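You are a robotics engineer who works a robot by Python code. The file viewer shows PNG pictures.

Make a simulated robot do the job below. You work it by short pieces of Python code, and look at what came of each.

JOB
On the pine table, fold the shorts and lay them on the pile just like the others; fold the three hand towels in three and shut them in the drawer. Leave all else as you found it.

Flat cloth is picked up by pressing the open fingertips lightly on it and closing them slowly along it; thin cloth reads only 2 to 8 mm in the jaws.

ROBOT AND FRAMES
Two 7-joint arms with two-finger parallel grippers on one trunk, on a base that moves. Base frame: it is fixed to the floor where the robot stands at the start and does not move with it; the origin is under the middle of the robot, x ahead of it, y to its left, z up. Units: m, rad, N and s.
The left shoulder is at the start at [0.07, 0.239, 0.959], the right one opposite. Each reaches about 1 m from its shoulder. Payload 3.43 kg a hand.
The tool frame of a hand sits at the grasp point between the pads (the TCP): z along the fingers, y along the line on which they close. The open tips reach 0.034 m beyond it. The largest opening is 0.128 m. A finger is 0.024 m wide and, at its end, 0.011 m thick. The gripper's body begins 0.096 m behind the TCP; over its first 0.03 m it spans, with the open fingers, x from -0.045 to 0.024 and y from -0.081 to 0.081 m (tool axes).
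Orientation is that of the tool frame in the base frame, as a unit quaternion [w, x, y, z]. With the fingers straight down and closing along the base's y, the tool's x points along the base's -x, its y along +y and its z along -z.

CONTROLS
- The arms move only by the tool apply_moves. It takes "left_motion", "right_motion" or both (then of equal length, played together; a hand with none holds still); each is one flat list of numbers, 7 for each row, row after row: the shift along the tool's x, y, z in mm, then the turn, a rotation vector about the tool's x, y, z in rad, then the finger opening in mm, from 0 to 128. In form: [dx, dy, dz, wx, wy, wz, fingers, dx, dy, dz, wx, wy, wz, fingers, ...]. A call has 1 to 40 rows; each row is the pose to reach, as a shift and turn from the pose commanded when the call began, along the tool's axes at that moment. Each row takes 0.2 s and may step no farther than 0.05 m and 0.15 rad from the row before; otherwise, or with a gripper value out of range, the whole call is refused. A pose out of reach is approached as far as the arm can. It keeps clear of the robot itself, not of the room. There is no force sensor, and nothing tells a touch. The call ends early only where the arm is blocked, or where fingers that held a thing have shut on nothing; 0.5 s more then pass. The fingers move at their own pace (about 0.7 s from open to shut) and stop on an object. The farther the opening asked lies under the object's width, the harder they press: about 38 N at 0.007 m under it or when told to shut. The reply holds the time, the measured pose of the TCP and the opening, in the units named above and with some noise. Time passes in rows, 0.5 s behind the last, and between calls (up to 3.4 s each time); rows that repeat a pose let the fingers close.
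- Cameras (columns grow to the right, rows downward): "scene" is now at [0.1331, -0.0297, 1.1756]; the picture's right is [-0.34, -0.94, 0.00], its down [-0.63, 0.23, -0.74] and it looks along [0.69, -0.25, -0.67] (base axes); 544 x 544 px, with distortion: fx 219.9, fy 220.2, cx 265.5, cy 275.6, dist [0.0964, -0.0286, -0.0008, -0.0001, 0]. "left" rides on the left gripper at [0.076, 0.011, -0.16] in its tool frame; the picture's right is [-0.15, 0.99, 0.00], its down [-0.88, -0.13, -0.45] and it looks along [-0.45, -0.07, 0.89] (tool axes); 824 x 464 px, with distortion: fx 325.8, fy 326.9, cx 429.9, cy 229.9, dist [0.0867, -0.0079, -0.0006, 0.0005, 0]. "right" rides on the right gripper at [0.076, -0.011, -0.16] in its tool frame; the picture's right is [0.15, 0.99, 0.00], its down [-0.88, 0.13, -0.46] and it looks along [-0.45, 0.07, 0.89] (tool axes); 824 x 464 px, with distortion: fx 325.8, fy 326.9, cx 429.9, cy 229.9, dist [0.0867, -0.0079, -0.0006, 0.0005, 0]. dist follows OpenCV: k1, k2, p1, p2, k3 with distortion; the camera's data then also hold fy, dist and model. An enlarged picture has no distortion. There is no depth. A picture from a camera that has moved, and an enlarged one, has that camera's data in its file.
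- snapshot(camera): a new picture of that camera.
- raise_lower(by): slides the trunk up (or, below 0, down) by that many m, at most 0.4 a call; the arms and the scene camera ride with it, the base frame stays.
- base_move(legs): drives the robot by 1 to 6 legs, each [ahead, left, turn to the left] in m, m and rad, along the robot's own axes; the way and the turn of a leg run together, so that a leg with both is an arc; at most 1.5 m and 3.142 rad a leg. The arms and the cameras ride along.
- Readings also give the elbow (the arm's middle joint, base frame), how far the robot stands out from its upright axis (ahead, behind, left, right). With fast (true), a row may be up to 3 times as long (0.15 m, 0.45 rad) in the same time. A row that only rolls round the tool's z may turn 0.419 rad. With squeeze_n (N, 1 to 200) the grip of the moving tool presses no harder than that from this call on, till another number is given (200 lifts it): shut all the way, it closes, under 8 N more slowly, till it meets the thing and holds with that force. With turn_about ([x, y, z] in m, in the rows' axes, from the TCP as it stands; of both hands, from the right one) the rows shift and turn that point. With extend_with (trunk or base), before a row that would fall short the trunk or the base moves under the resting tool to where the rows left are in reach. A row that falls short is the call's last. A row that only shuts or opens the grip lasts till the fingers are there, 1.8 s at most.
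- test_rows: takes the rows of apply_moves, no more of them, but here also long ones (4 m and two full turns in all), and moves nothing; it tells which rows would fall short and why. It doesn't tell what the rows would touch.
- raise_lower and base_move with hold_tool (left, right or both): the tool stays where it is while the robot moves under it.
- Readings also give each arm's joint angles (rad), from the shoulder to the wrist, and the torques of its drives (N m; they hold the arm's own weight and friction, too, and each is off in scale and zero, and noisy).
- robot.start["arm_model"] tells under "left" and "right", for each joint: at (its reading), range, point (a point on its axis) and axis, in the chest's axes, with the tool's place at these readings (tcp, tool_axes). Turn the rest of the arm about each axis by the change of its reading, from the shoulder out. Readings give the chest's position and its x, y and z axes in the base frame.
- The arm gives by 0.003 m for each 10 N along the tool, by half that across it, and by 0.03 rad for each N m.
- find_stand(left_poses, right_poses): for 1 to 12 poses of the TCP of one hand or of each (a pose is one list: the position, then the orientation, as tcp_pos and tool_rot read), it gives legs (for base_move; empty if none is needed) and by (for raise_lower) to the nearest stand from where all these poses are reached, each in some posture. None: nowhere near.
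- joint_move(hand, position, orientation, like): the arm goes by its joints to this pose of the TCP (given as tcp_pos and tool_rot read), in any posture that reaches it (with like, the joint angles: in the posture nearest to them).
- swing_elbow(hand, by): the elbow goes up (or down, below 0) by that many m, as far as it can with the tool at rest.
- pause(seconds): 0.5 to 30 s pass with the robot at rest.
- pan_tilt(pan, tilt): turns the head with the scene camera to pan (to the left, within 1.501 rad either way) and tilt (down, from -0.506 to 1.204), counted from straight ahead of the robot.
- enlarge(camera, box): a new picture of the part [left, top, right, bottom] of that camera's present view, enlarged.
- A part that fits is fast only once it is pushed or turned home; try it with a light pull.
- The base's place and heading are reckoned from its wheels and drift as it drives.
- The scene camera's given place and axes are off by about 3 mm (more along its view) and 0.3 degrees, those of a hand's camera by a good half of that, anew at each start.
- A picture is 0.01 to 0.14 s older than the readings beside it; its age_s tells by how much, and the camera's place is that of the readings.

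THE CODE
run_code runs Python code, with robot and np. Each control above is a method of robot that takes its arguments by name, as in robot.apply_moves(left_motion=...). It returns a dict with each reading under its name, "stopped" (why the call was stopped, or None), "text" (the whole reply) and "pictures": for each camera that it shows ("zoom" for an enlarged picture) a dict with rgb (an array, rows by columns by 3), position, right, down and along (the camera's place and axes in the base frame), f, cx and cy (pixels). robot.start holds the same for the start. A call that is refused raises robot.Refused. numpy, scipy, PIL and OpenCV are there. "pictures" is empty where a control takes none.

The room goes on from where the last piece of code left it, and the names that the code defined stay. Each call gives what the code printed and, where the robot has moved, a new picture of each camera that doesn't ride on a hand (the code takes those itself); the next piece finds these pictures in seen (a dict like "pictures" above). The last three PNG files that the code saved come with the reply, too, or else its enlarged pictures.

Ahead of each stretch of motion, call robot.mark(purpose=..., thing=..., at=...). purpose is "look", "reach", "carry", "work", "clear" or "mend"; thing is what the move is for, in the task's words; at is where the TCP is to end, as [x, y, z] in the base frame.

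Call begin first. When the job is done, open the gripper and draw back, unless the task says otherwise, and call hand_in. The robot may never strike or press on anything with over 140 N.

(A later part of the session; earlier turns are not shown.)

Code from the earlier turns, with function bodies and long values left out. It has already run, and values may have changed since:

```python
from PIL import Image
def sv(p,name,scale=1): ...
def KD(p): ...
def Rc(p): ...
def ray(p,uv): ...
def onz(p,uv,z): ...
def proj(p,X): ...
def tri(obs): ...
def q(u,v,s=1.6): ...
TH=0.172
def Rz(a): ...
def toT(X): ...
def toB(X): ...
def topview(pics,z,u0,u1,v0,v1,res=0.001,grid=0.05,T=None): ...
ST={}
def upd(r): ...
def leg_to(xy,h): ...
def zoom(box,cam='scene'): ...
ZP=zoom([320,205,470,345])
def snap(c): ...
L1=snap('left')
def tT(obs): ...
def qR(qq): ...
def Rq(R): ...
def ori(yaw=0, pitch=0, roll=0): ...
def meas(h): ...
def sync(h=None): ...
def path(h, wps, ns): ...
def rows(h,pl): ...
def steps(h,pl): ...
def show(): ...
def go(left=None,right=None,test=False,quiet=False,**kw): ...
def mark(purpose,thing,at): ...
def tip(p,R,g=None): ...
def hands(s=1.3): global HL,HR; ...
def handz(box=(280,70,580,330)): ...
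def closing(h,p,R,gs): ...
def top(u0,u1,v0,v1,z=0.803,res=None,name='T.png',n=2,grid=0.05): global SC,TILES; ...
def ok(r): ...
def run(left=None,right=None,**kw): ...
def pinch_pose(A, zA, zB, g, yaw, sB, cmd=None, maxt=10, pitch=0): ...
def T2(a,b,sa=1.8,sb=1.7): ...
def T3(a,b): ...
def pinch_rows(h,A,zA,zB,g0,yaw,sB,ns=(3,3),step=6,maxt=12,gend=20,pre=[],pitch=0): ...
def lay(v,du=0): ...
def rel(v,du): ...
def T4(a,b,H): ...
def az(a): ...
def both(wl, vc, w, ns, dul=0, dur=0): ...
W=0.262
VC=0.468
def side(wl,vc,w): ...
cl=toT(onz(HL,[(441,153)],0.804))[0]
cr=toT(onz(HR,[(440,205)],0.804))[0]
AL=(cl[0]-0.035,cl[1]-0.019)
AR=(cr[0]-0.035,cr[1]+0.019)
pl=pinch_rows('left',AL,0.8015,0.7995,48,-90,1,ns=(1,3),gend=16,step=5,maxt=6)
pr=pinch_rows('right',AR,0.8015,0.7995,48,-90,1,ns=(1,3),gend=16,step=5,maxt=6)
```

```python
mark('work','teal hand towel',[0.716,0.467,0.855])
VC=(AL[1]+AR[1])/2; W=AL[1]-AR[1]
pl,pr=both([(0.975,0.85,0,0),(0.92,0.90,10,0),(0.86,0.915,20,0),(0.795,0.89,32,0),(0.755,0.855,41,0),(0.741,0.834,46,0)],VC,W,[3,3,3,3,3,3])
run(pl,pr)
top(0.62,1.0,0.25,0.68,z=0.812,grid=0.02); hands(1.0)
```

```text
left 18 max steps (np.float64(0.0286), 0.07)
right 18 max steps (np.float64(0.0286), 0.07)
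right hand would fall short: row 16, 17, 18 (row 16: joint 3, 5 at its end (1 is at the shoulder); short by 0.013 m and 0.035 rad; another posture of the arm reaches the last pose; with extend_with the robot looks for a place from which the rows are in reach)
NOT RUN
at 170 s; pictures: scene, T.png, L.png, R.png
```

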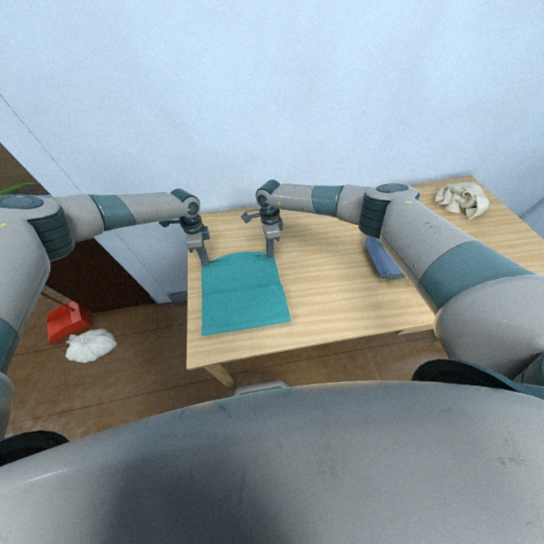

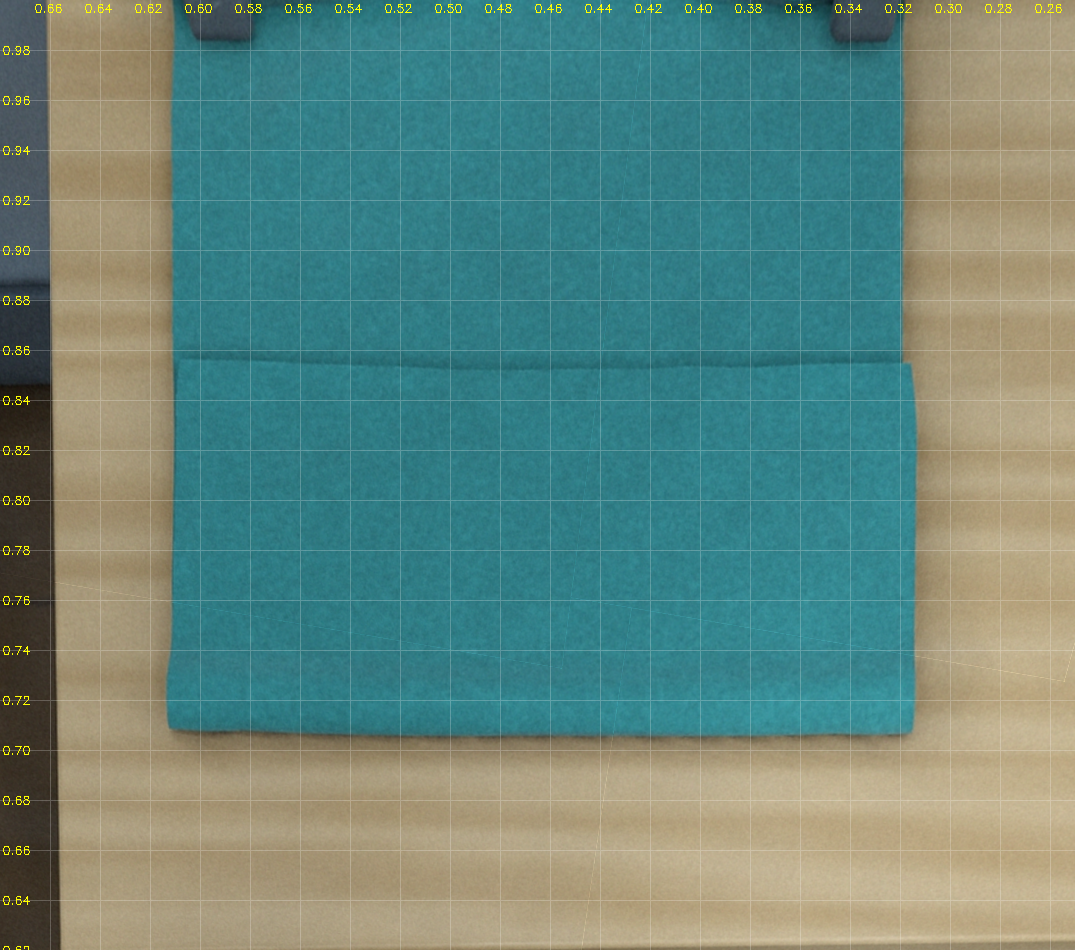

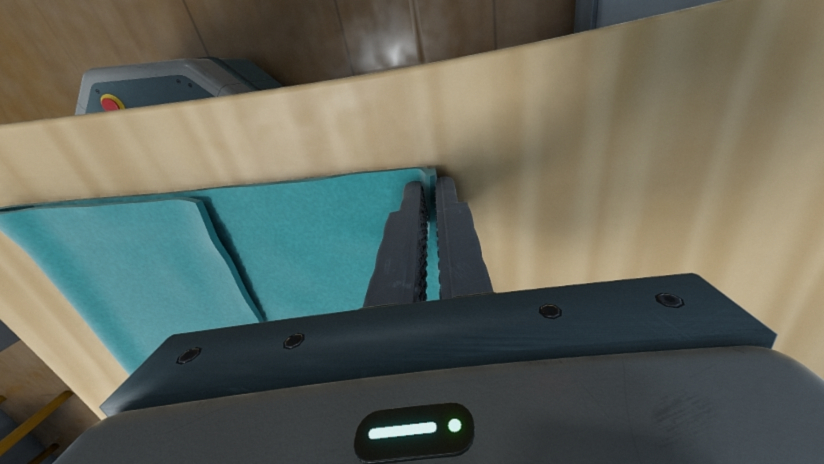

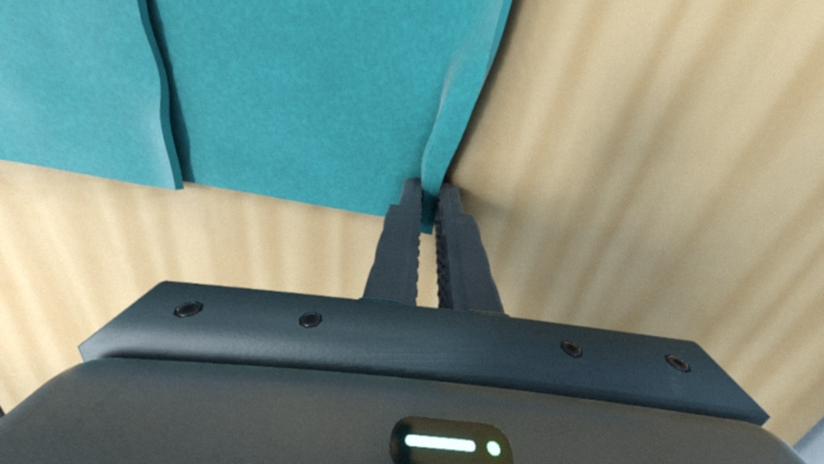

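```python
def fold2(uF,uE,rmax):
    # uF: fold line, uE: where the free edge is to land
    t=uE+0.035; r=uF-t
    a=[(uF+0.85*r,0.85,-2,0),(uF+0.42*r,0.90,0.2*rmax,0),(uF-0.06*r,0.915,0.45*rmax,0),(uF-0.58*r,0.89,0.7*rmax,0),(t+0.014,0.855,0.9*rmax,0),(t,0.832,rmax,0)]
    b=[(t,0.832,rmax,24),(t,0.832,rmax,24),(t-0.008,0.832,0.88*rmax,24),(t-0.018,0.831,0.72*rmax,24),(t-0.030,0.829,0.55*rmax,24),(t-0.044,0.827,0.38*rmax,24),(t-0.058,0.826,0.2*rmax,24),(t-0.066,0.835,0.05*rmax,26),(t-0.064,0.86,-2,30),(t-0.05,0.89,-4,34)]
    return a,b
for rm in(36,30,24):
    a,b=fold2(0.866,0.707,rm)
    pl,pr=both(a,VC,W,[3]*6); sl,sr=side(b,VC,W)
    print(rm); go(pl+sl,pr+sr,test=True)
```

```text
36
left 28 max steps (np.float64(0.0336), 0.113)
right 28 max steps (np.float64(0.0336), 0.113)
every row is in reach
30
left 28 max steps (np.float64(0.0336), 0.094)
right 28 max steps (np.float64(0.0336), 0.094)
every row is in reach
24
left 28 max steps (np.float64(0.0336), 0.075)
right 28 max steps (np.float64(0.0336), 0.075)
every row is in reach
at 170 s; pictures: scene
```

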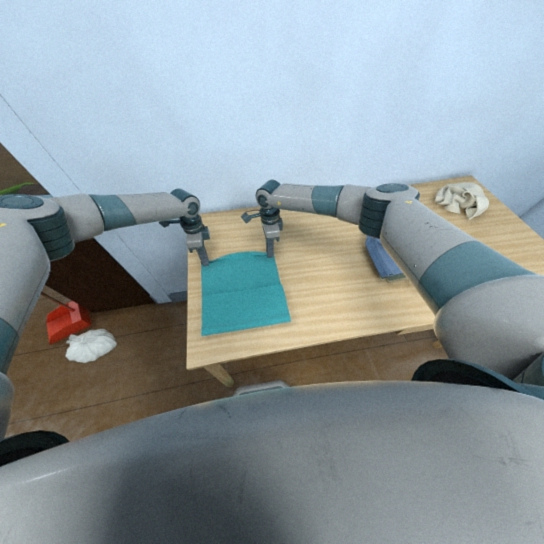

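```python
a,b=fold2(0.866,0.707,34)
pl,pr=both(a,VC,W,[3]*6); sl,sr=side(b,VC,W)
run(pl,pr,quiet=True)
print(ST['left_finger_gap'],ST['right_finger_gap'])
if min(ST['left_finger_gap'],ST['right_finger_gap'])>0.002:
    mark('clear','teal hand towel',[0.695,0.467,0.924])
    run(sl,sr)
top(0.62,1.0,0.25,0.68,z=0.812,grid=0.02); hands(1.0)
```

```text
left 18 max steps (np.float64(0.0278), 0.051)
right 18 max steps (np.float64(0.0278), 0.051)
every row is in reach
0.0042 0.0101
left 10 max steps (np.float64(0.0336), 0.107)
right 10 max steps (np.float64(0.0336), 0.107)
every row is in reach
left pos [0.6946 0.5956 0.924 ] err mm [ 0.2 -1.1  0.1] rot err 0.003 gap 0.0342 elbow [0.77 0.91 1.27] 
   q [1.442, 0.609, -2.018, 2.368, 1.176, -1.274, 0.274] tq [24.92, 1.24, 9.84, 2.75, 0.28, 0.12, -0.08]
right pos [0.6949 0.3373 0.9236] err mm [ 0.5  0.  -0.3] rot err 0.005 gap 0.0336 elbow [0.78 0.03 1.29] 
   q [1.511, 0.497, -2.087, 2.33, -1.939, 1.199, 0.312] tq [21.5, 4.27, 7.63, 4.31, 0.17, -0.08, -0.02]
t 176.7 base [0.334  0.4567] -0.016 chest z 1.3271
at 177 s; pictures: scene, T.png, L.png, R.png
```

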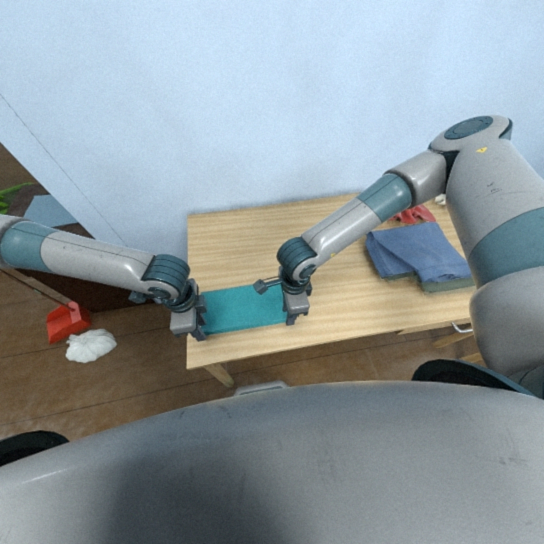

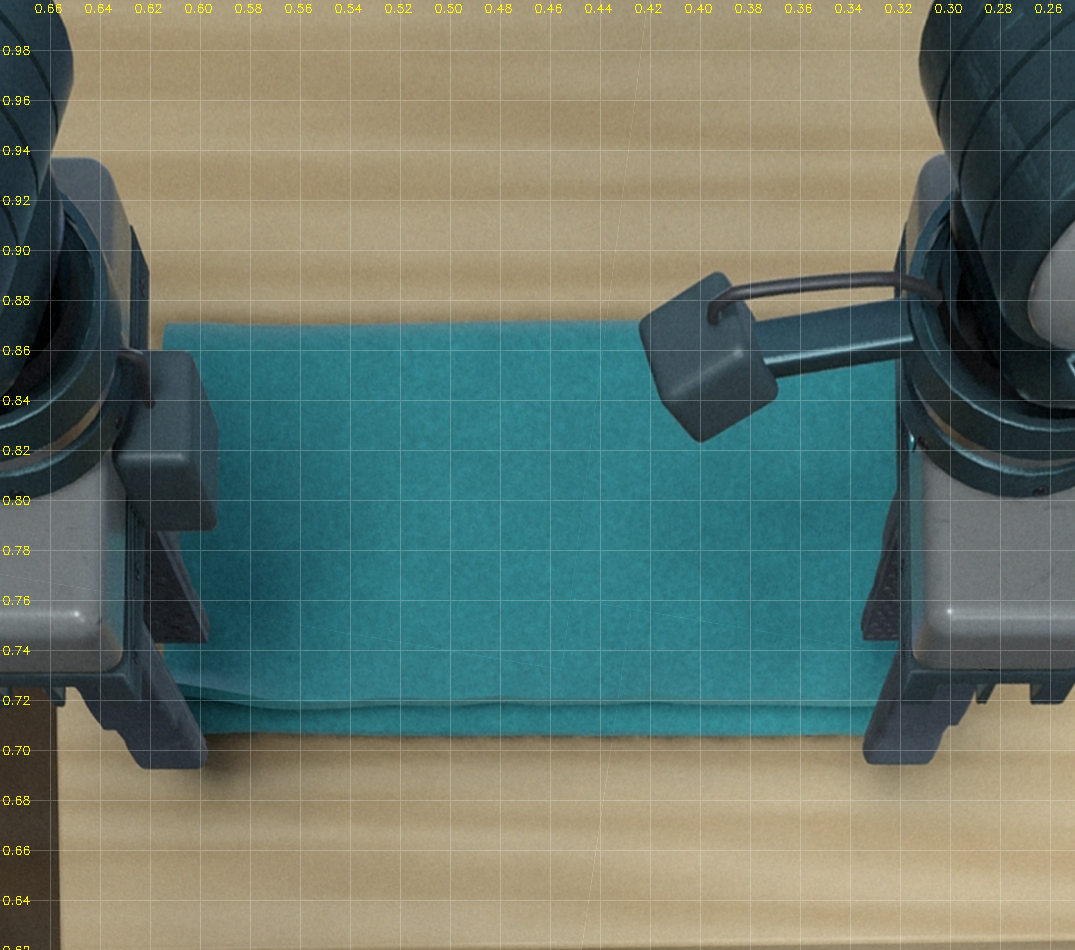

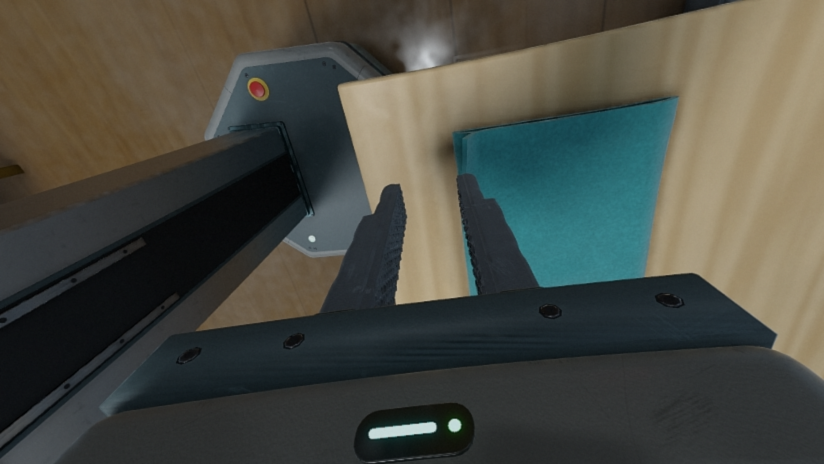

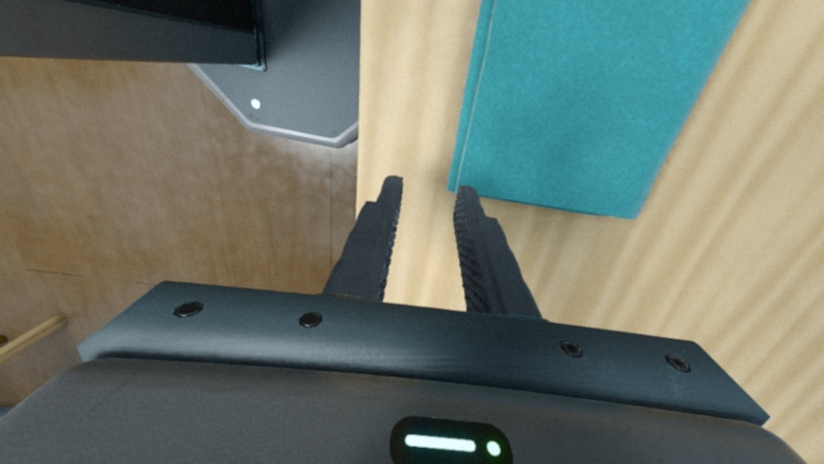

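```python
mark('reach','red hand towel',[0.95,-0.18,1.0])
pl=path('left',[tip([0.80,0.66,0.97],ori(-90),50)],[6]); pr=path('right',[tip([0.80,0.16,0.97],ori(-90),50)],[6])
run(pl,pr,quiet=True)
r=upd(robot.base_move(legs=[leg_to(toB([0.33,0.30,0]),TH-0.016),[0.13,-0.48,0.016]])); print(r['stopped']); sync(); show()
SC=snap('scene')
px=proj(SC,toB([[1.32,-0.09,0.8],[1.02,-0.46,0.8],[1.32,-0.46,0.86],[1.02,-0.09,0.8]])); print(px)
Zr=zoom(list(px.min(0))+list(px.max(0))); sv(Zr,'Z.png',2.0)
```

```text
left 6 max steps (np.float64(0.0245), 0.012)
right 6 max steps (np.float64(0.0369), 0.012)
every row is in reach
None
left pos [0.921  0.0213 1.0038] err mm [0. 0. 0.] rot err 0.000 gap 0.0504 elbow [0.85 0.33 1.35] 
   q [1.665, 0.794, -1.969, 2.236, 1.412, -1.267, -0.103] tq [24.38, -2.92, 11.43, -0.16, 0.14, 0.16, -0.01]
right pos [ 0.9299 -0.479   1.0042] err mm [0. 0. 0.] rot err 0.000 gap 0.0507 elbow [ 0.79 -0.76  1.37] 
   q [1.789, 0.96, -2.128, 2.199, -1.695, 1.189, -0.361] tq [18.48, 1.35, 8.19, 1.27, -0.04, -0.21, 0.0]
t 182.7 base [ 0.4582 -0.1896] -0.003 chest z 1.3281
[[216.5466 227.6878]
 [314.3074 272.7284]
 [298.8293 208.5799]
 [219.504  285.0116]]
at 183 s; pictures: scene, Z.png
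```

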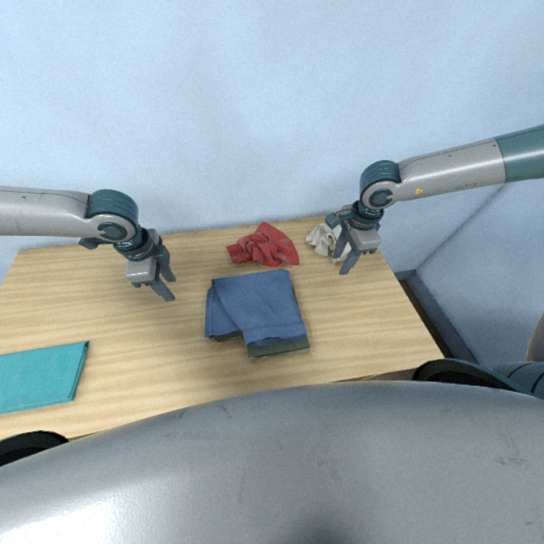

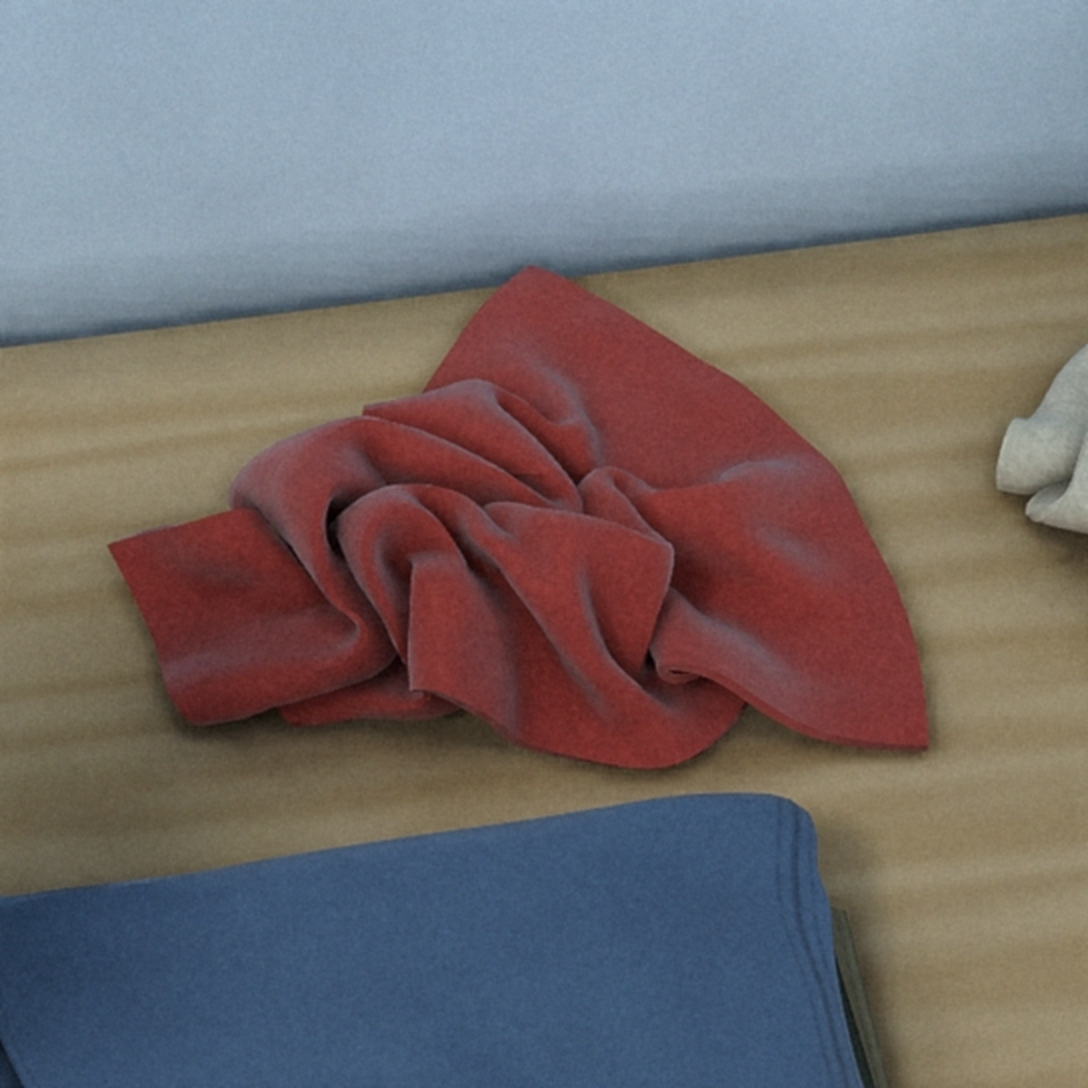

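```python
print('P4',tT([(Zr,q(411,690,2)),(ZP,q(322,128,1.8))]))
print('P3',tT([(Zr,q(108,545,2)),(ZP,q(85,47,1.8))]),tT([(Zr,q(108,545,2)),(L1,q(272,391))]))
print('P1',tT([(Zr,q(927,748,2)),(ZP,q(638,176,1.8))]))
print('P2',tT([(Zr,q(530,267,2)),(L1,q(182,494))]))
print('P4 ridge',tT([(Zr,q(413,570,2)),(ZP,q(318,52,1.8))]))
print('back edge',toT(onz(Zr,[q(0,347,2),q(1080,215,2)],0.8)))
px=proj(SC,toB([[1.2,-0.15,0.8],[1.05,-0.32,0.8]]))
Zq=zoom([232,232,272,272]); sv(Zq,'Z.png',1.8)
Image.fromarray(topview([Zr],0.815,1.0,1.33,-0.46,-0.09,0.0004,0.02)).save('T.png')
```

```text
P4 (array([ 1.0883, -0.2287,  0.8348]), [0.0037, 0.0037])
P3 (array([ 1.1797, -0.1269,  0.8241]), [0.003, 0.003]) (array([ 1.1827, -0.125 ,  0.8207]), [0.003, 0.003])
P1 (array([ 1.0526, -0.4084,  0.8089]), [0.0053, 0.0053])
P2 (array([ 1.3077, -0.3014,  0.8131]), [0.0046, 0.0046])
P4 ridge (array([ 1.1268, -0.2349,  0.8531]), [0.0034, 0.0034])
back edge [[ 1.3148 -0.0862  0.8   ]
 [ 1.3235 -0.5388  0.8   ]]
at 183 s; pictures: Z.png, T.png
```

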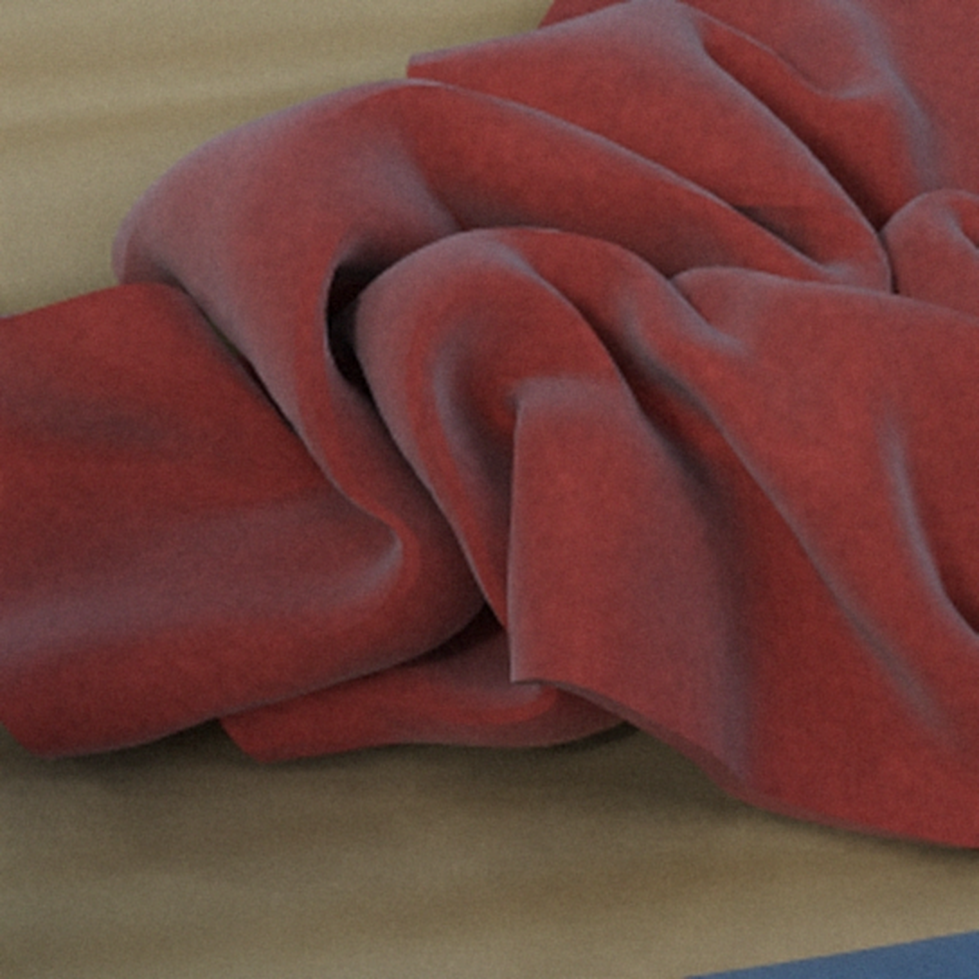

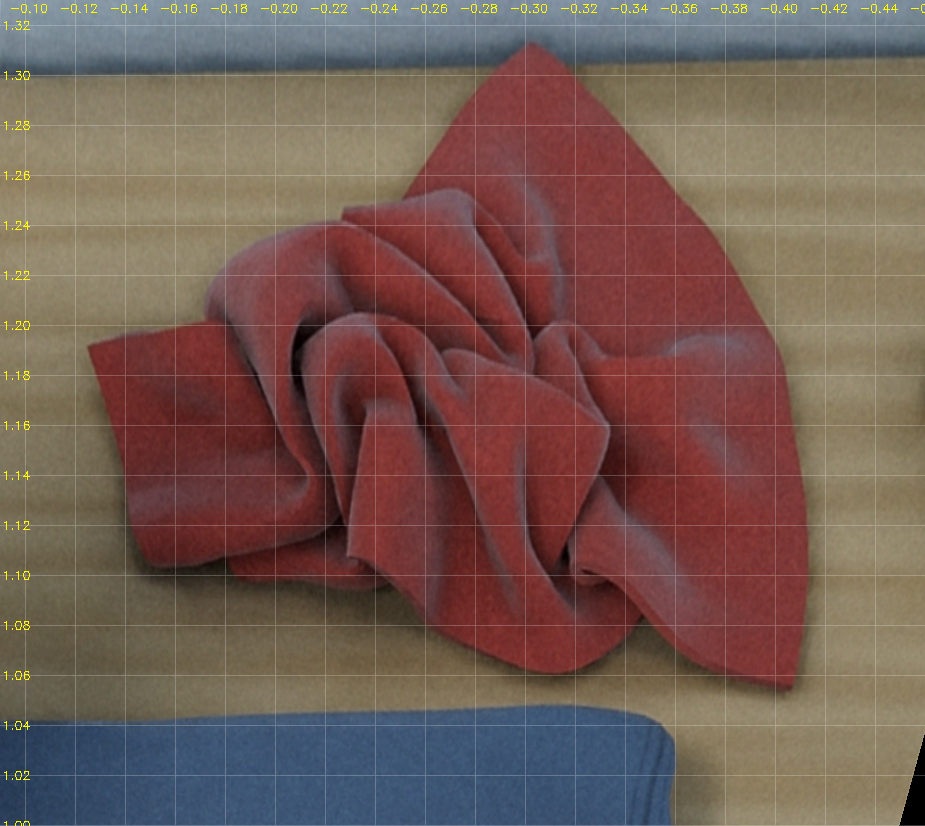

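```python
mark('reach','red hand towel',[1.077,-0.395,0.90])
r=upd(robot.base_move(legs=[[0,-0.17,0]])); print(r['stopped']); sync()
pr=path('right',[tip([1.02,-0.50,0.955],ori(-145),50),tip([1.075,-0.397,0.87],ori(-187),50)],[8,7])
run(None,pr)
HR=snap('right'); sv(HR,'R.png',1.5)
```

```text
None
right 15 max steps (np.float64(0.0247), 0.123)
every row is in reach
left pos [ 0.9206 -0.1512  1.0036] err mm [ 0.   1.3 -0.3] rot err 0.000 gap 0.0504 elbow [0.85 0.16 1.35] 
   q [1.667, 0.794, -1.969, 2.239, 1.412, -1.267, -0.099] tq [24.78, -0.68, 11.23, 0.2, 0.09, 0.16, -0.07]
right pos [ 1.0753 -0.3962  0.9039] err mm [ 0.3  0.8 -0.1] rot err 0.009 gap 0.0507 elbow [ 0.95 -0.68  1.28] 
   q [1.496, 0.25, -1.977, 1.48, -1.609, 1.147, 1.379] tq [27.73, 2.85, 9.3, 0.43, -0.1, -0.19, 0.08]
t 188.8 base [ 0.4528 -0.3648] 0.007 chest z 1.3281
at 189 s; pictures: scene, R.png
```

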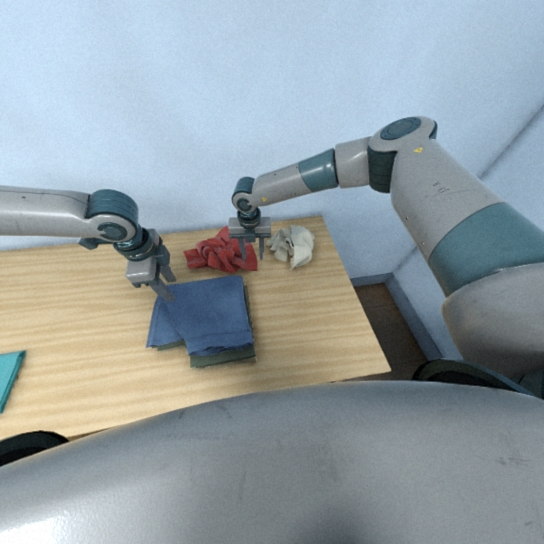

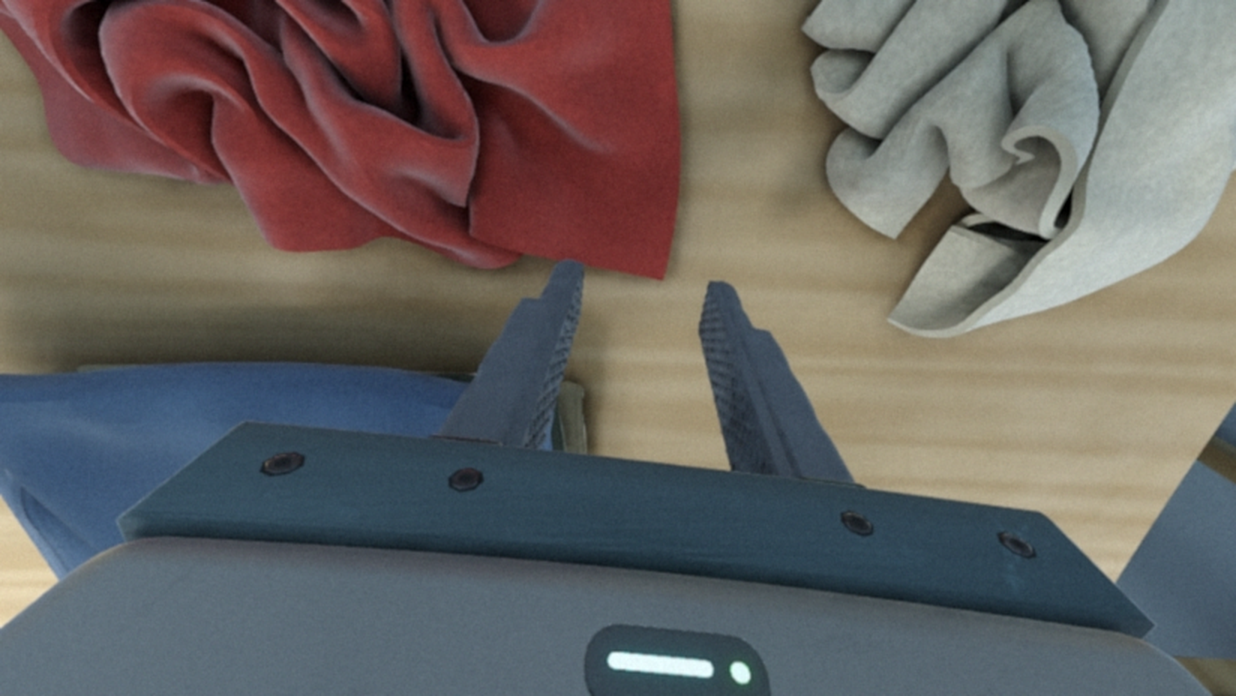

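```python
W_R1=zoom([520,0,824,240],'right'); W_S1=zoom([260,215,325,280])
pts=toT(onz(HR,[q(664,280,1.5),q(678,190,1.5),q(585,266,1.5)],0.805)); print(pts)
P1=pts[0,:2]; e=pts[1,:2]-P1; a=np.degrees(np.arctan2(e[1],e[0])); print(a)
A=P1+0.019*az(a)+0.035*az(a+90)
mark('reach','red hand towel',[A[0],A[1]-0.008,0.836])
pr=pinch_rows('right',A,0.8015,0.7995,48,a-180,1,gend=16,step=5,maxt=6)
run(None,pr)
sv(zoom([280,70,580,330],'right'),'R.png',1.0); sv(W_R1,'W1.png',1.5); sv(W_S1,'W2.png',1.7)
```

```text
[[ 1.0588 -0.4075  0.805 ]
 [ 1.1067 -0.4124  0.805 ]
 [ 1.0658 -0.3638  0.805 ]]
-5.943341828869635
right 15 max steps (np.float64(0.0204), 0.018)
every row is in reach
left pos [ 0.9205 -0.1514  1.0037] err mm [-0.1  1.1 -0.2] rot err 0.000 gap 0.0504 elbow [0.85 0.16 1.35] 
   q [1.667, 0.794, -1.969, 2.238, 1.414, -1.267, -0.101] tq [24.82, -1.64, 11.17, 0.04, 0.11, 0.11, -0.04]
right pos [ 1.0809 -0.3842  0.8367] err mm [ 0.6 -0.1  2. ] rot err 0.005 gap 0.007 elbow [ 0.94 -0.67  1.23] 
   q [1.379, 0.243, -1.988, 1.384, -1.662, 0.984, 1.306] tq [25.53, 2.13, 7.81, 1.51, -0.02, -0.44, 0.06]
t 192.0 base [ 0.4528 -0.3649] 0.007 chest z 1.3273
at 192 s; pictures: scene, R.png, W1.png, W2.png
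```

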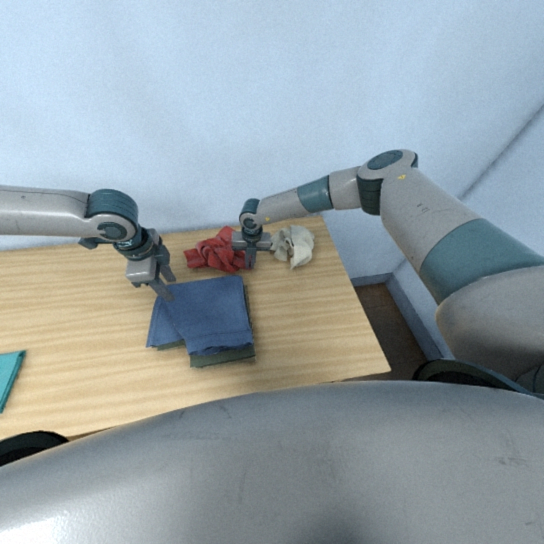

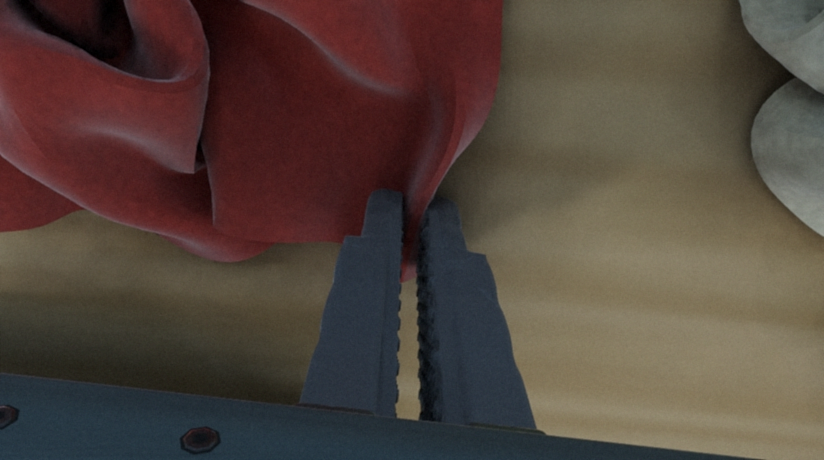

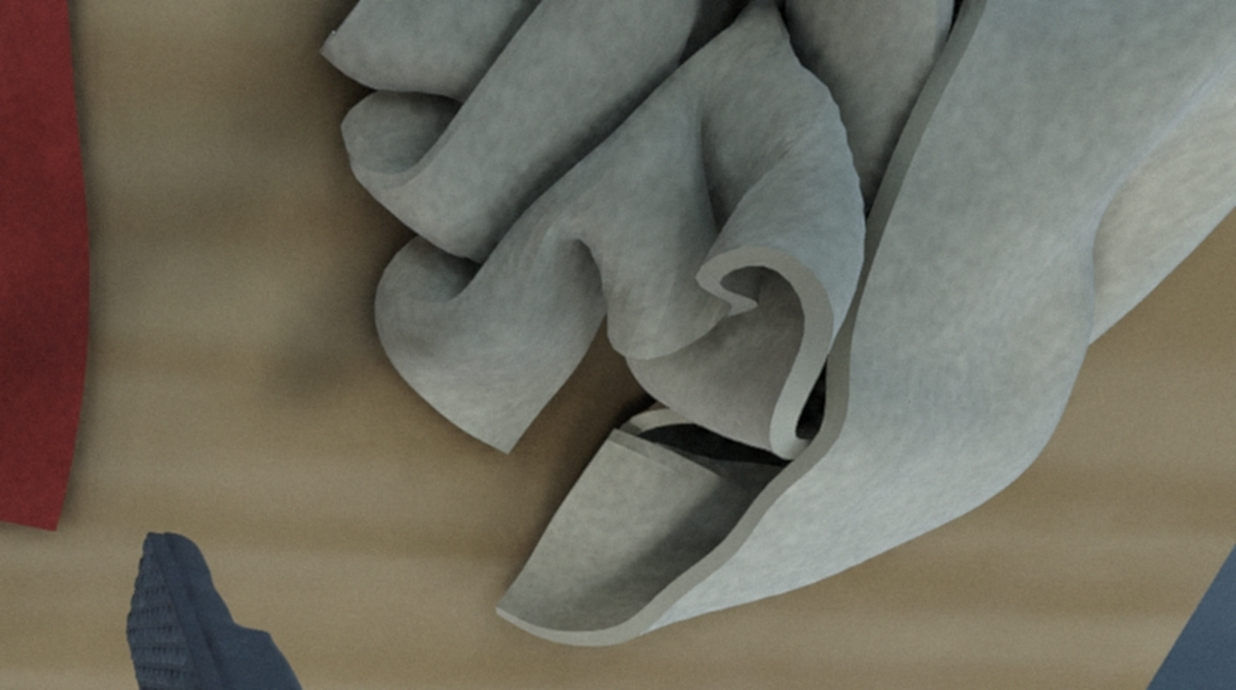

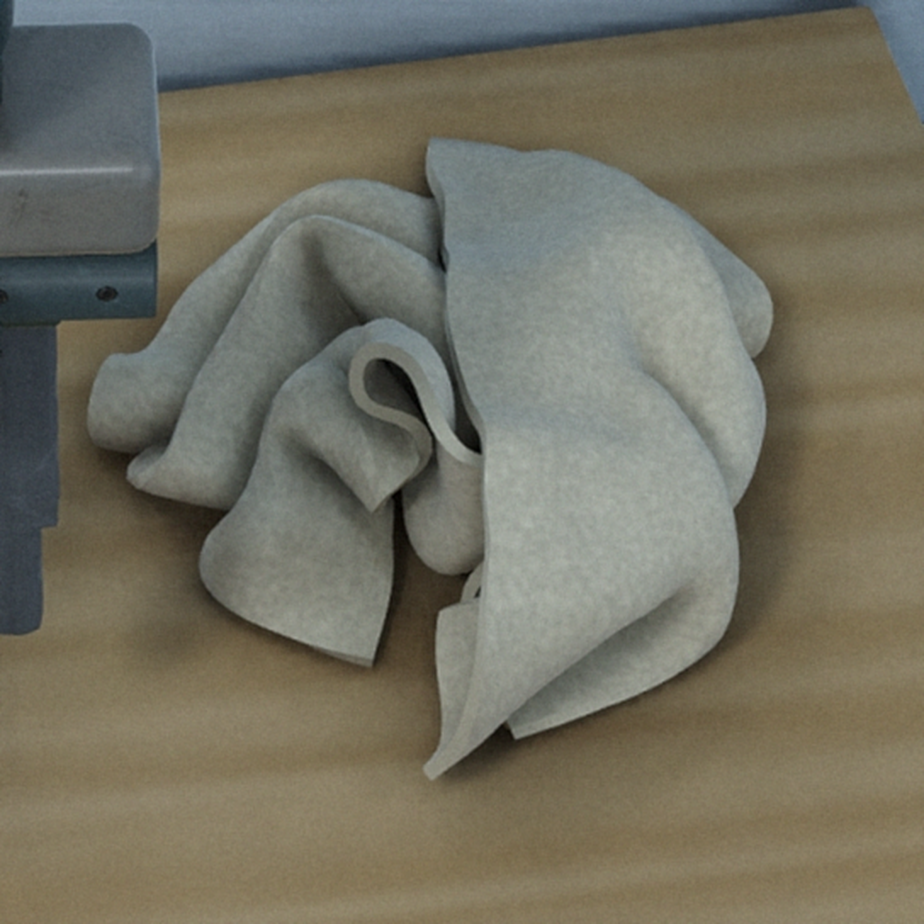

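```python
mark('work','red hand towel',[0.925,-0.445,0.885])
pr=path('right',[tip([1.03,-0.405,0.84],ori(-180),0),tip([0.925,-0.445,0.852],ori(-168),0)],[4,7])
run(None,pr)
top(0.85,1.33,-0.6,-0.08,z=0.806,grid=0.02); sv(snap('right'),'R.png',1.2)
```

```text
right 11 max steps (np.float64(0.0182), 0.037)
every row is in reach
left pos [ 0.9207 -0.1514  1.0037] err mm [ 0.1  1.1 -0.2] rot err 0.002 gap 0.0504 elbow [0.85 0.16 1.34] 
   q [1.67, 0.794, -1.967, 2.238, 1.417, -1.269, -0.103] tq [24.28, -2.59, 10.54, 0.46, 0.1, 0.09, -0.08]
right pos [ 0.9257 -0.4438  0.8863] err mm [0.7 1.2 0.3] rot err 0.005 gap 0.0056 elbow [ 0.93 -0.74  1.29] 
   q [1.513, 0.398, -2.105, 2.009, -1.88, 1.101, 1.496] tq [24.36, 3.18, 8.58, 2.73, 0.03, -0.01, 0.01]
t 194.9 base [ 0.4528 -0.3649] 0.007 chest z 1.3257
at 195 s; pictures: scene, T.png, R.png
```

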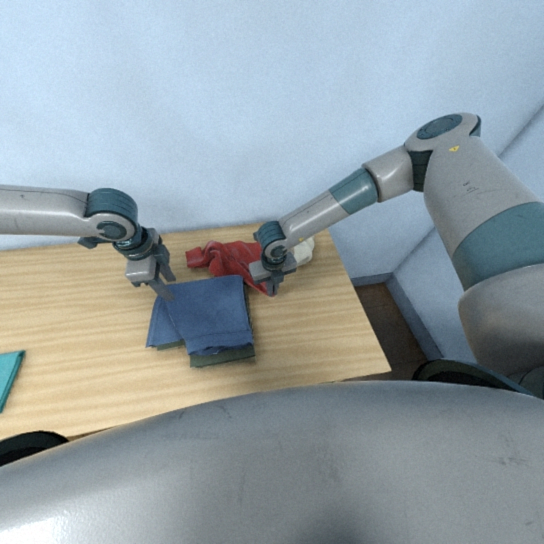

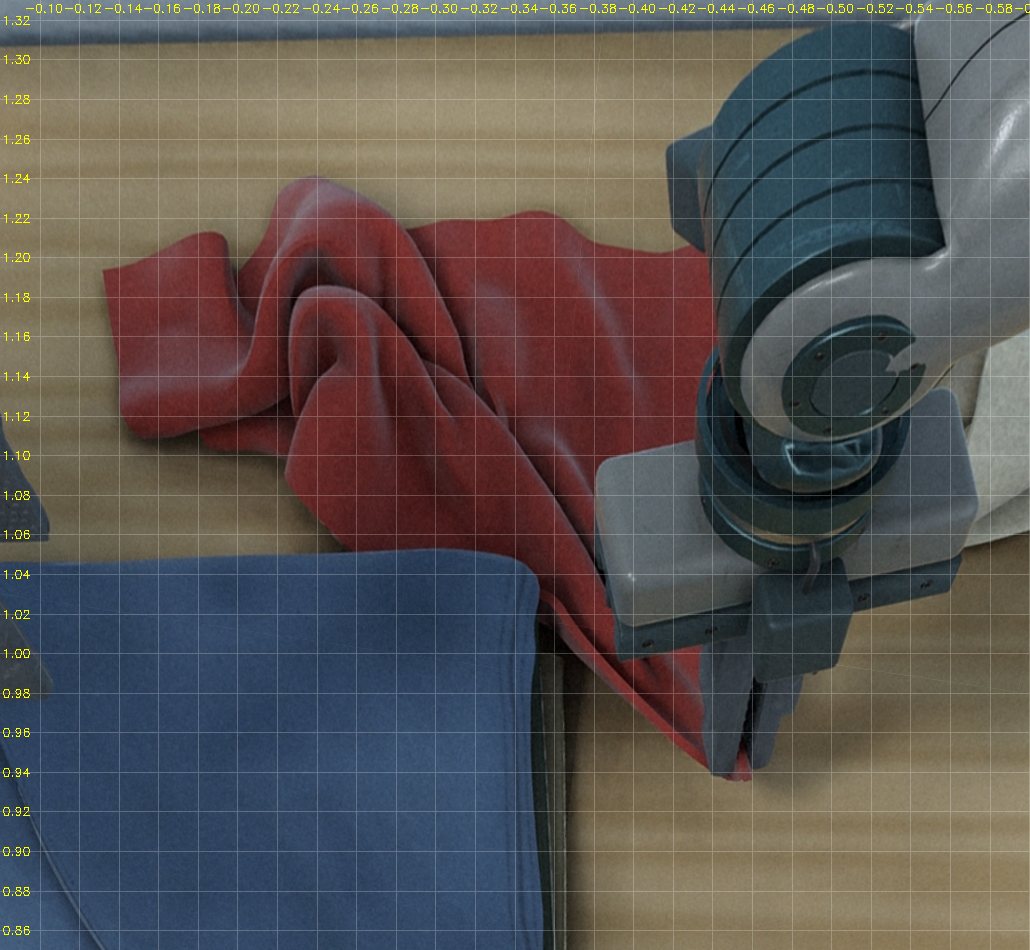

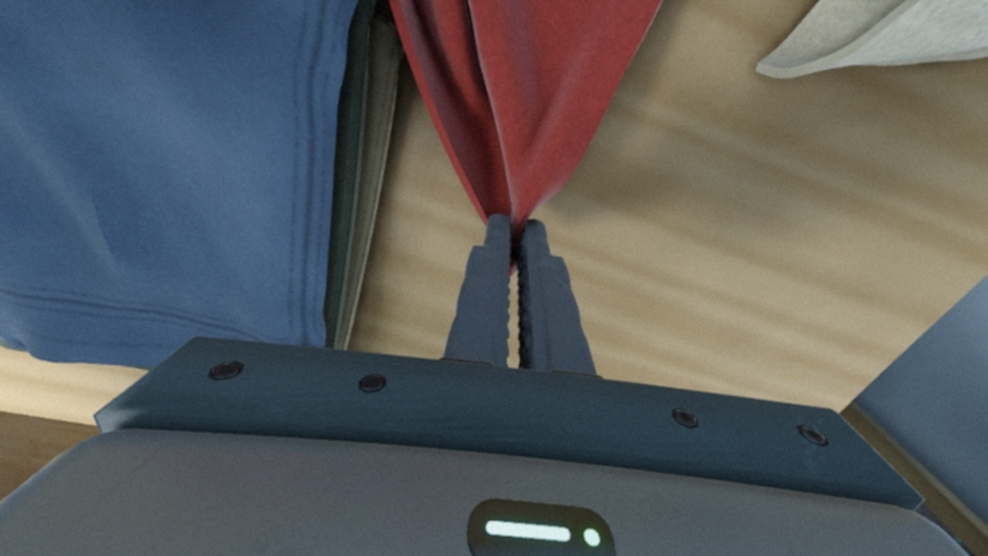

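```python
HL=snap('left'); sv(HL,'L.png',1.4); print(proj(HL,toB([[1.2,-0.45,0.805]])))
sv(zoom([230,215,330,305]),'Z.png',1.5)
```

```text
[[656.2239 327.1947]]
at 195 s; pictures: L.png, Z.png
```

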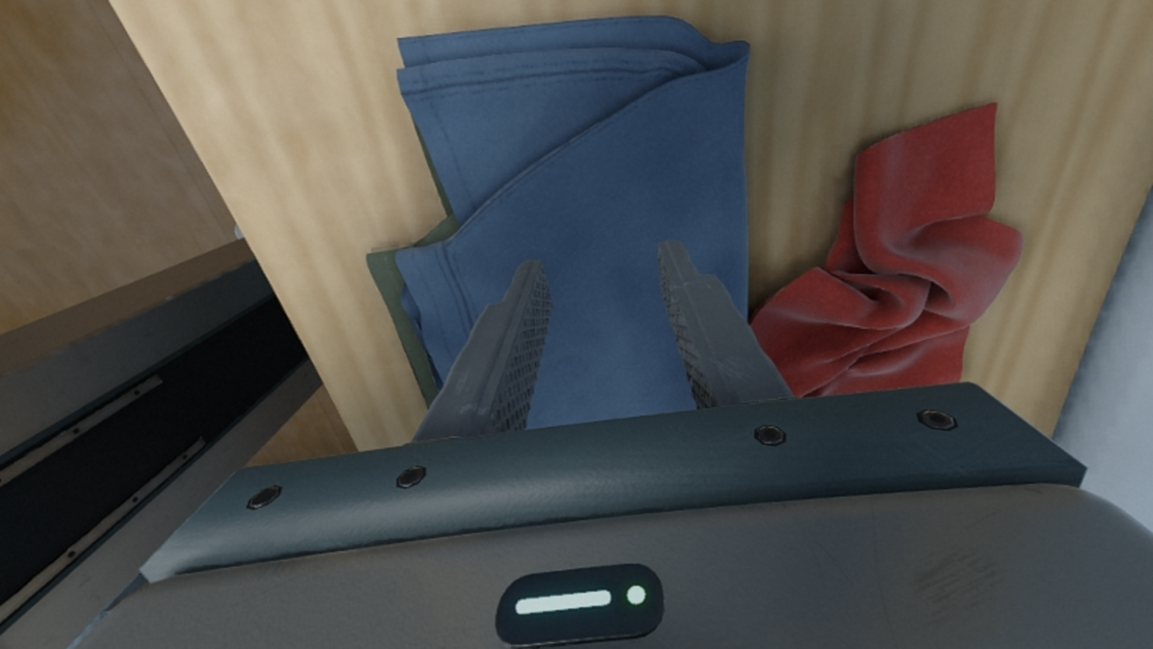

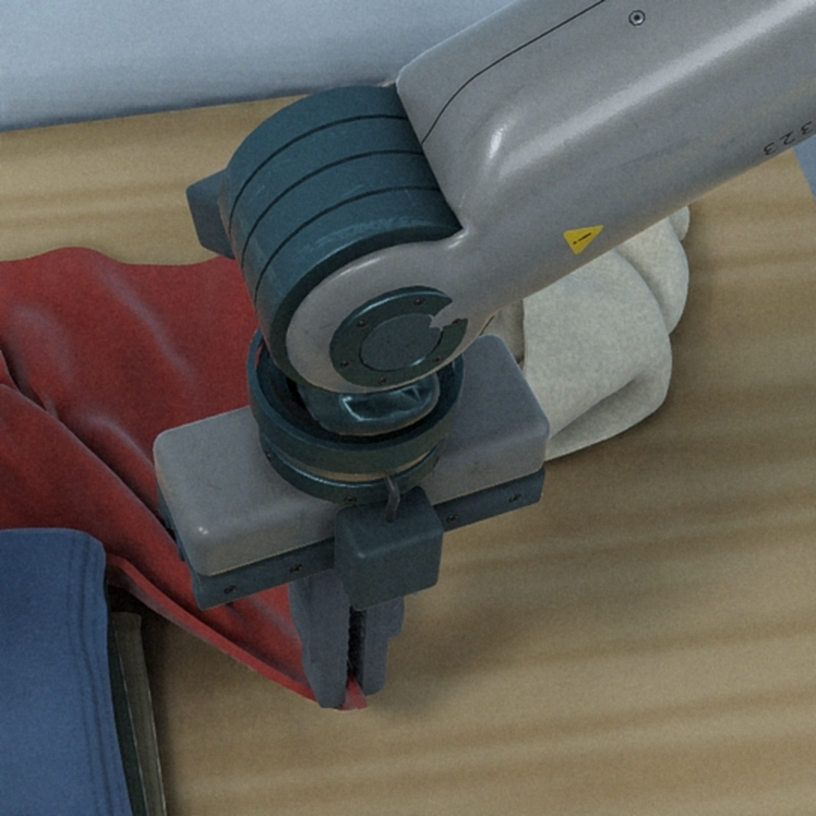

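```python
mark('carry','red hand towel',[1.01,-0.42,1.43])
pr=path('right',[tip([1.02,-0.41,0.98],ori(-150),0),tip([1.08,-0.39,1.15],ori(-115,0,20),0),tip([1.07,-0.40,1.30],ori(-95,0,42),0),tip([1.04,-0.42,1.41],ori(-90,0,55),0)],[6,7,6,5])
run(None,pr)
SC=snap('scene'); ZA=zoom([170,20,400,290]); sv(ZA,'Z.png',1.8); hands(1.0)
```

```text
right 24 max steps (np.float64(0.0289), 0.1)
every row is in reach
left pos [ 0.9204 -0.1516  1.0037] err mm [-0.1  0.9 -0.2] rot err 0.000 gap 0.0504 elbow [0.85 0.16 1.35] 
   q [1.665, 0.792, -1.969, 2.236, 1.414, -1.267, -0.103] tq [25.0, -0.82, 10.95, 0.17, 0.09, 0.17, -0.04]
right pos [ 1.0118 -0.4184  1.4295] err mm [-0.3  1.6 -0. ] rot err 0.006 gap 0.0056 elbow [ 0.79 -0.75  1.63] 
   q [2.431, 0.429, -1.766, 2.192, -1.784, 1.442, 0.218] tq [18.13, 3.51, 7.13, -4.91, -1.07, 0.16, 0.1]
t 200.8 base [ 0.4528 -0.3648] 0.007 chest z 1.3281
at 202 s; pictures: scene, Z.png, L.png, R.png
```

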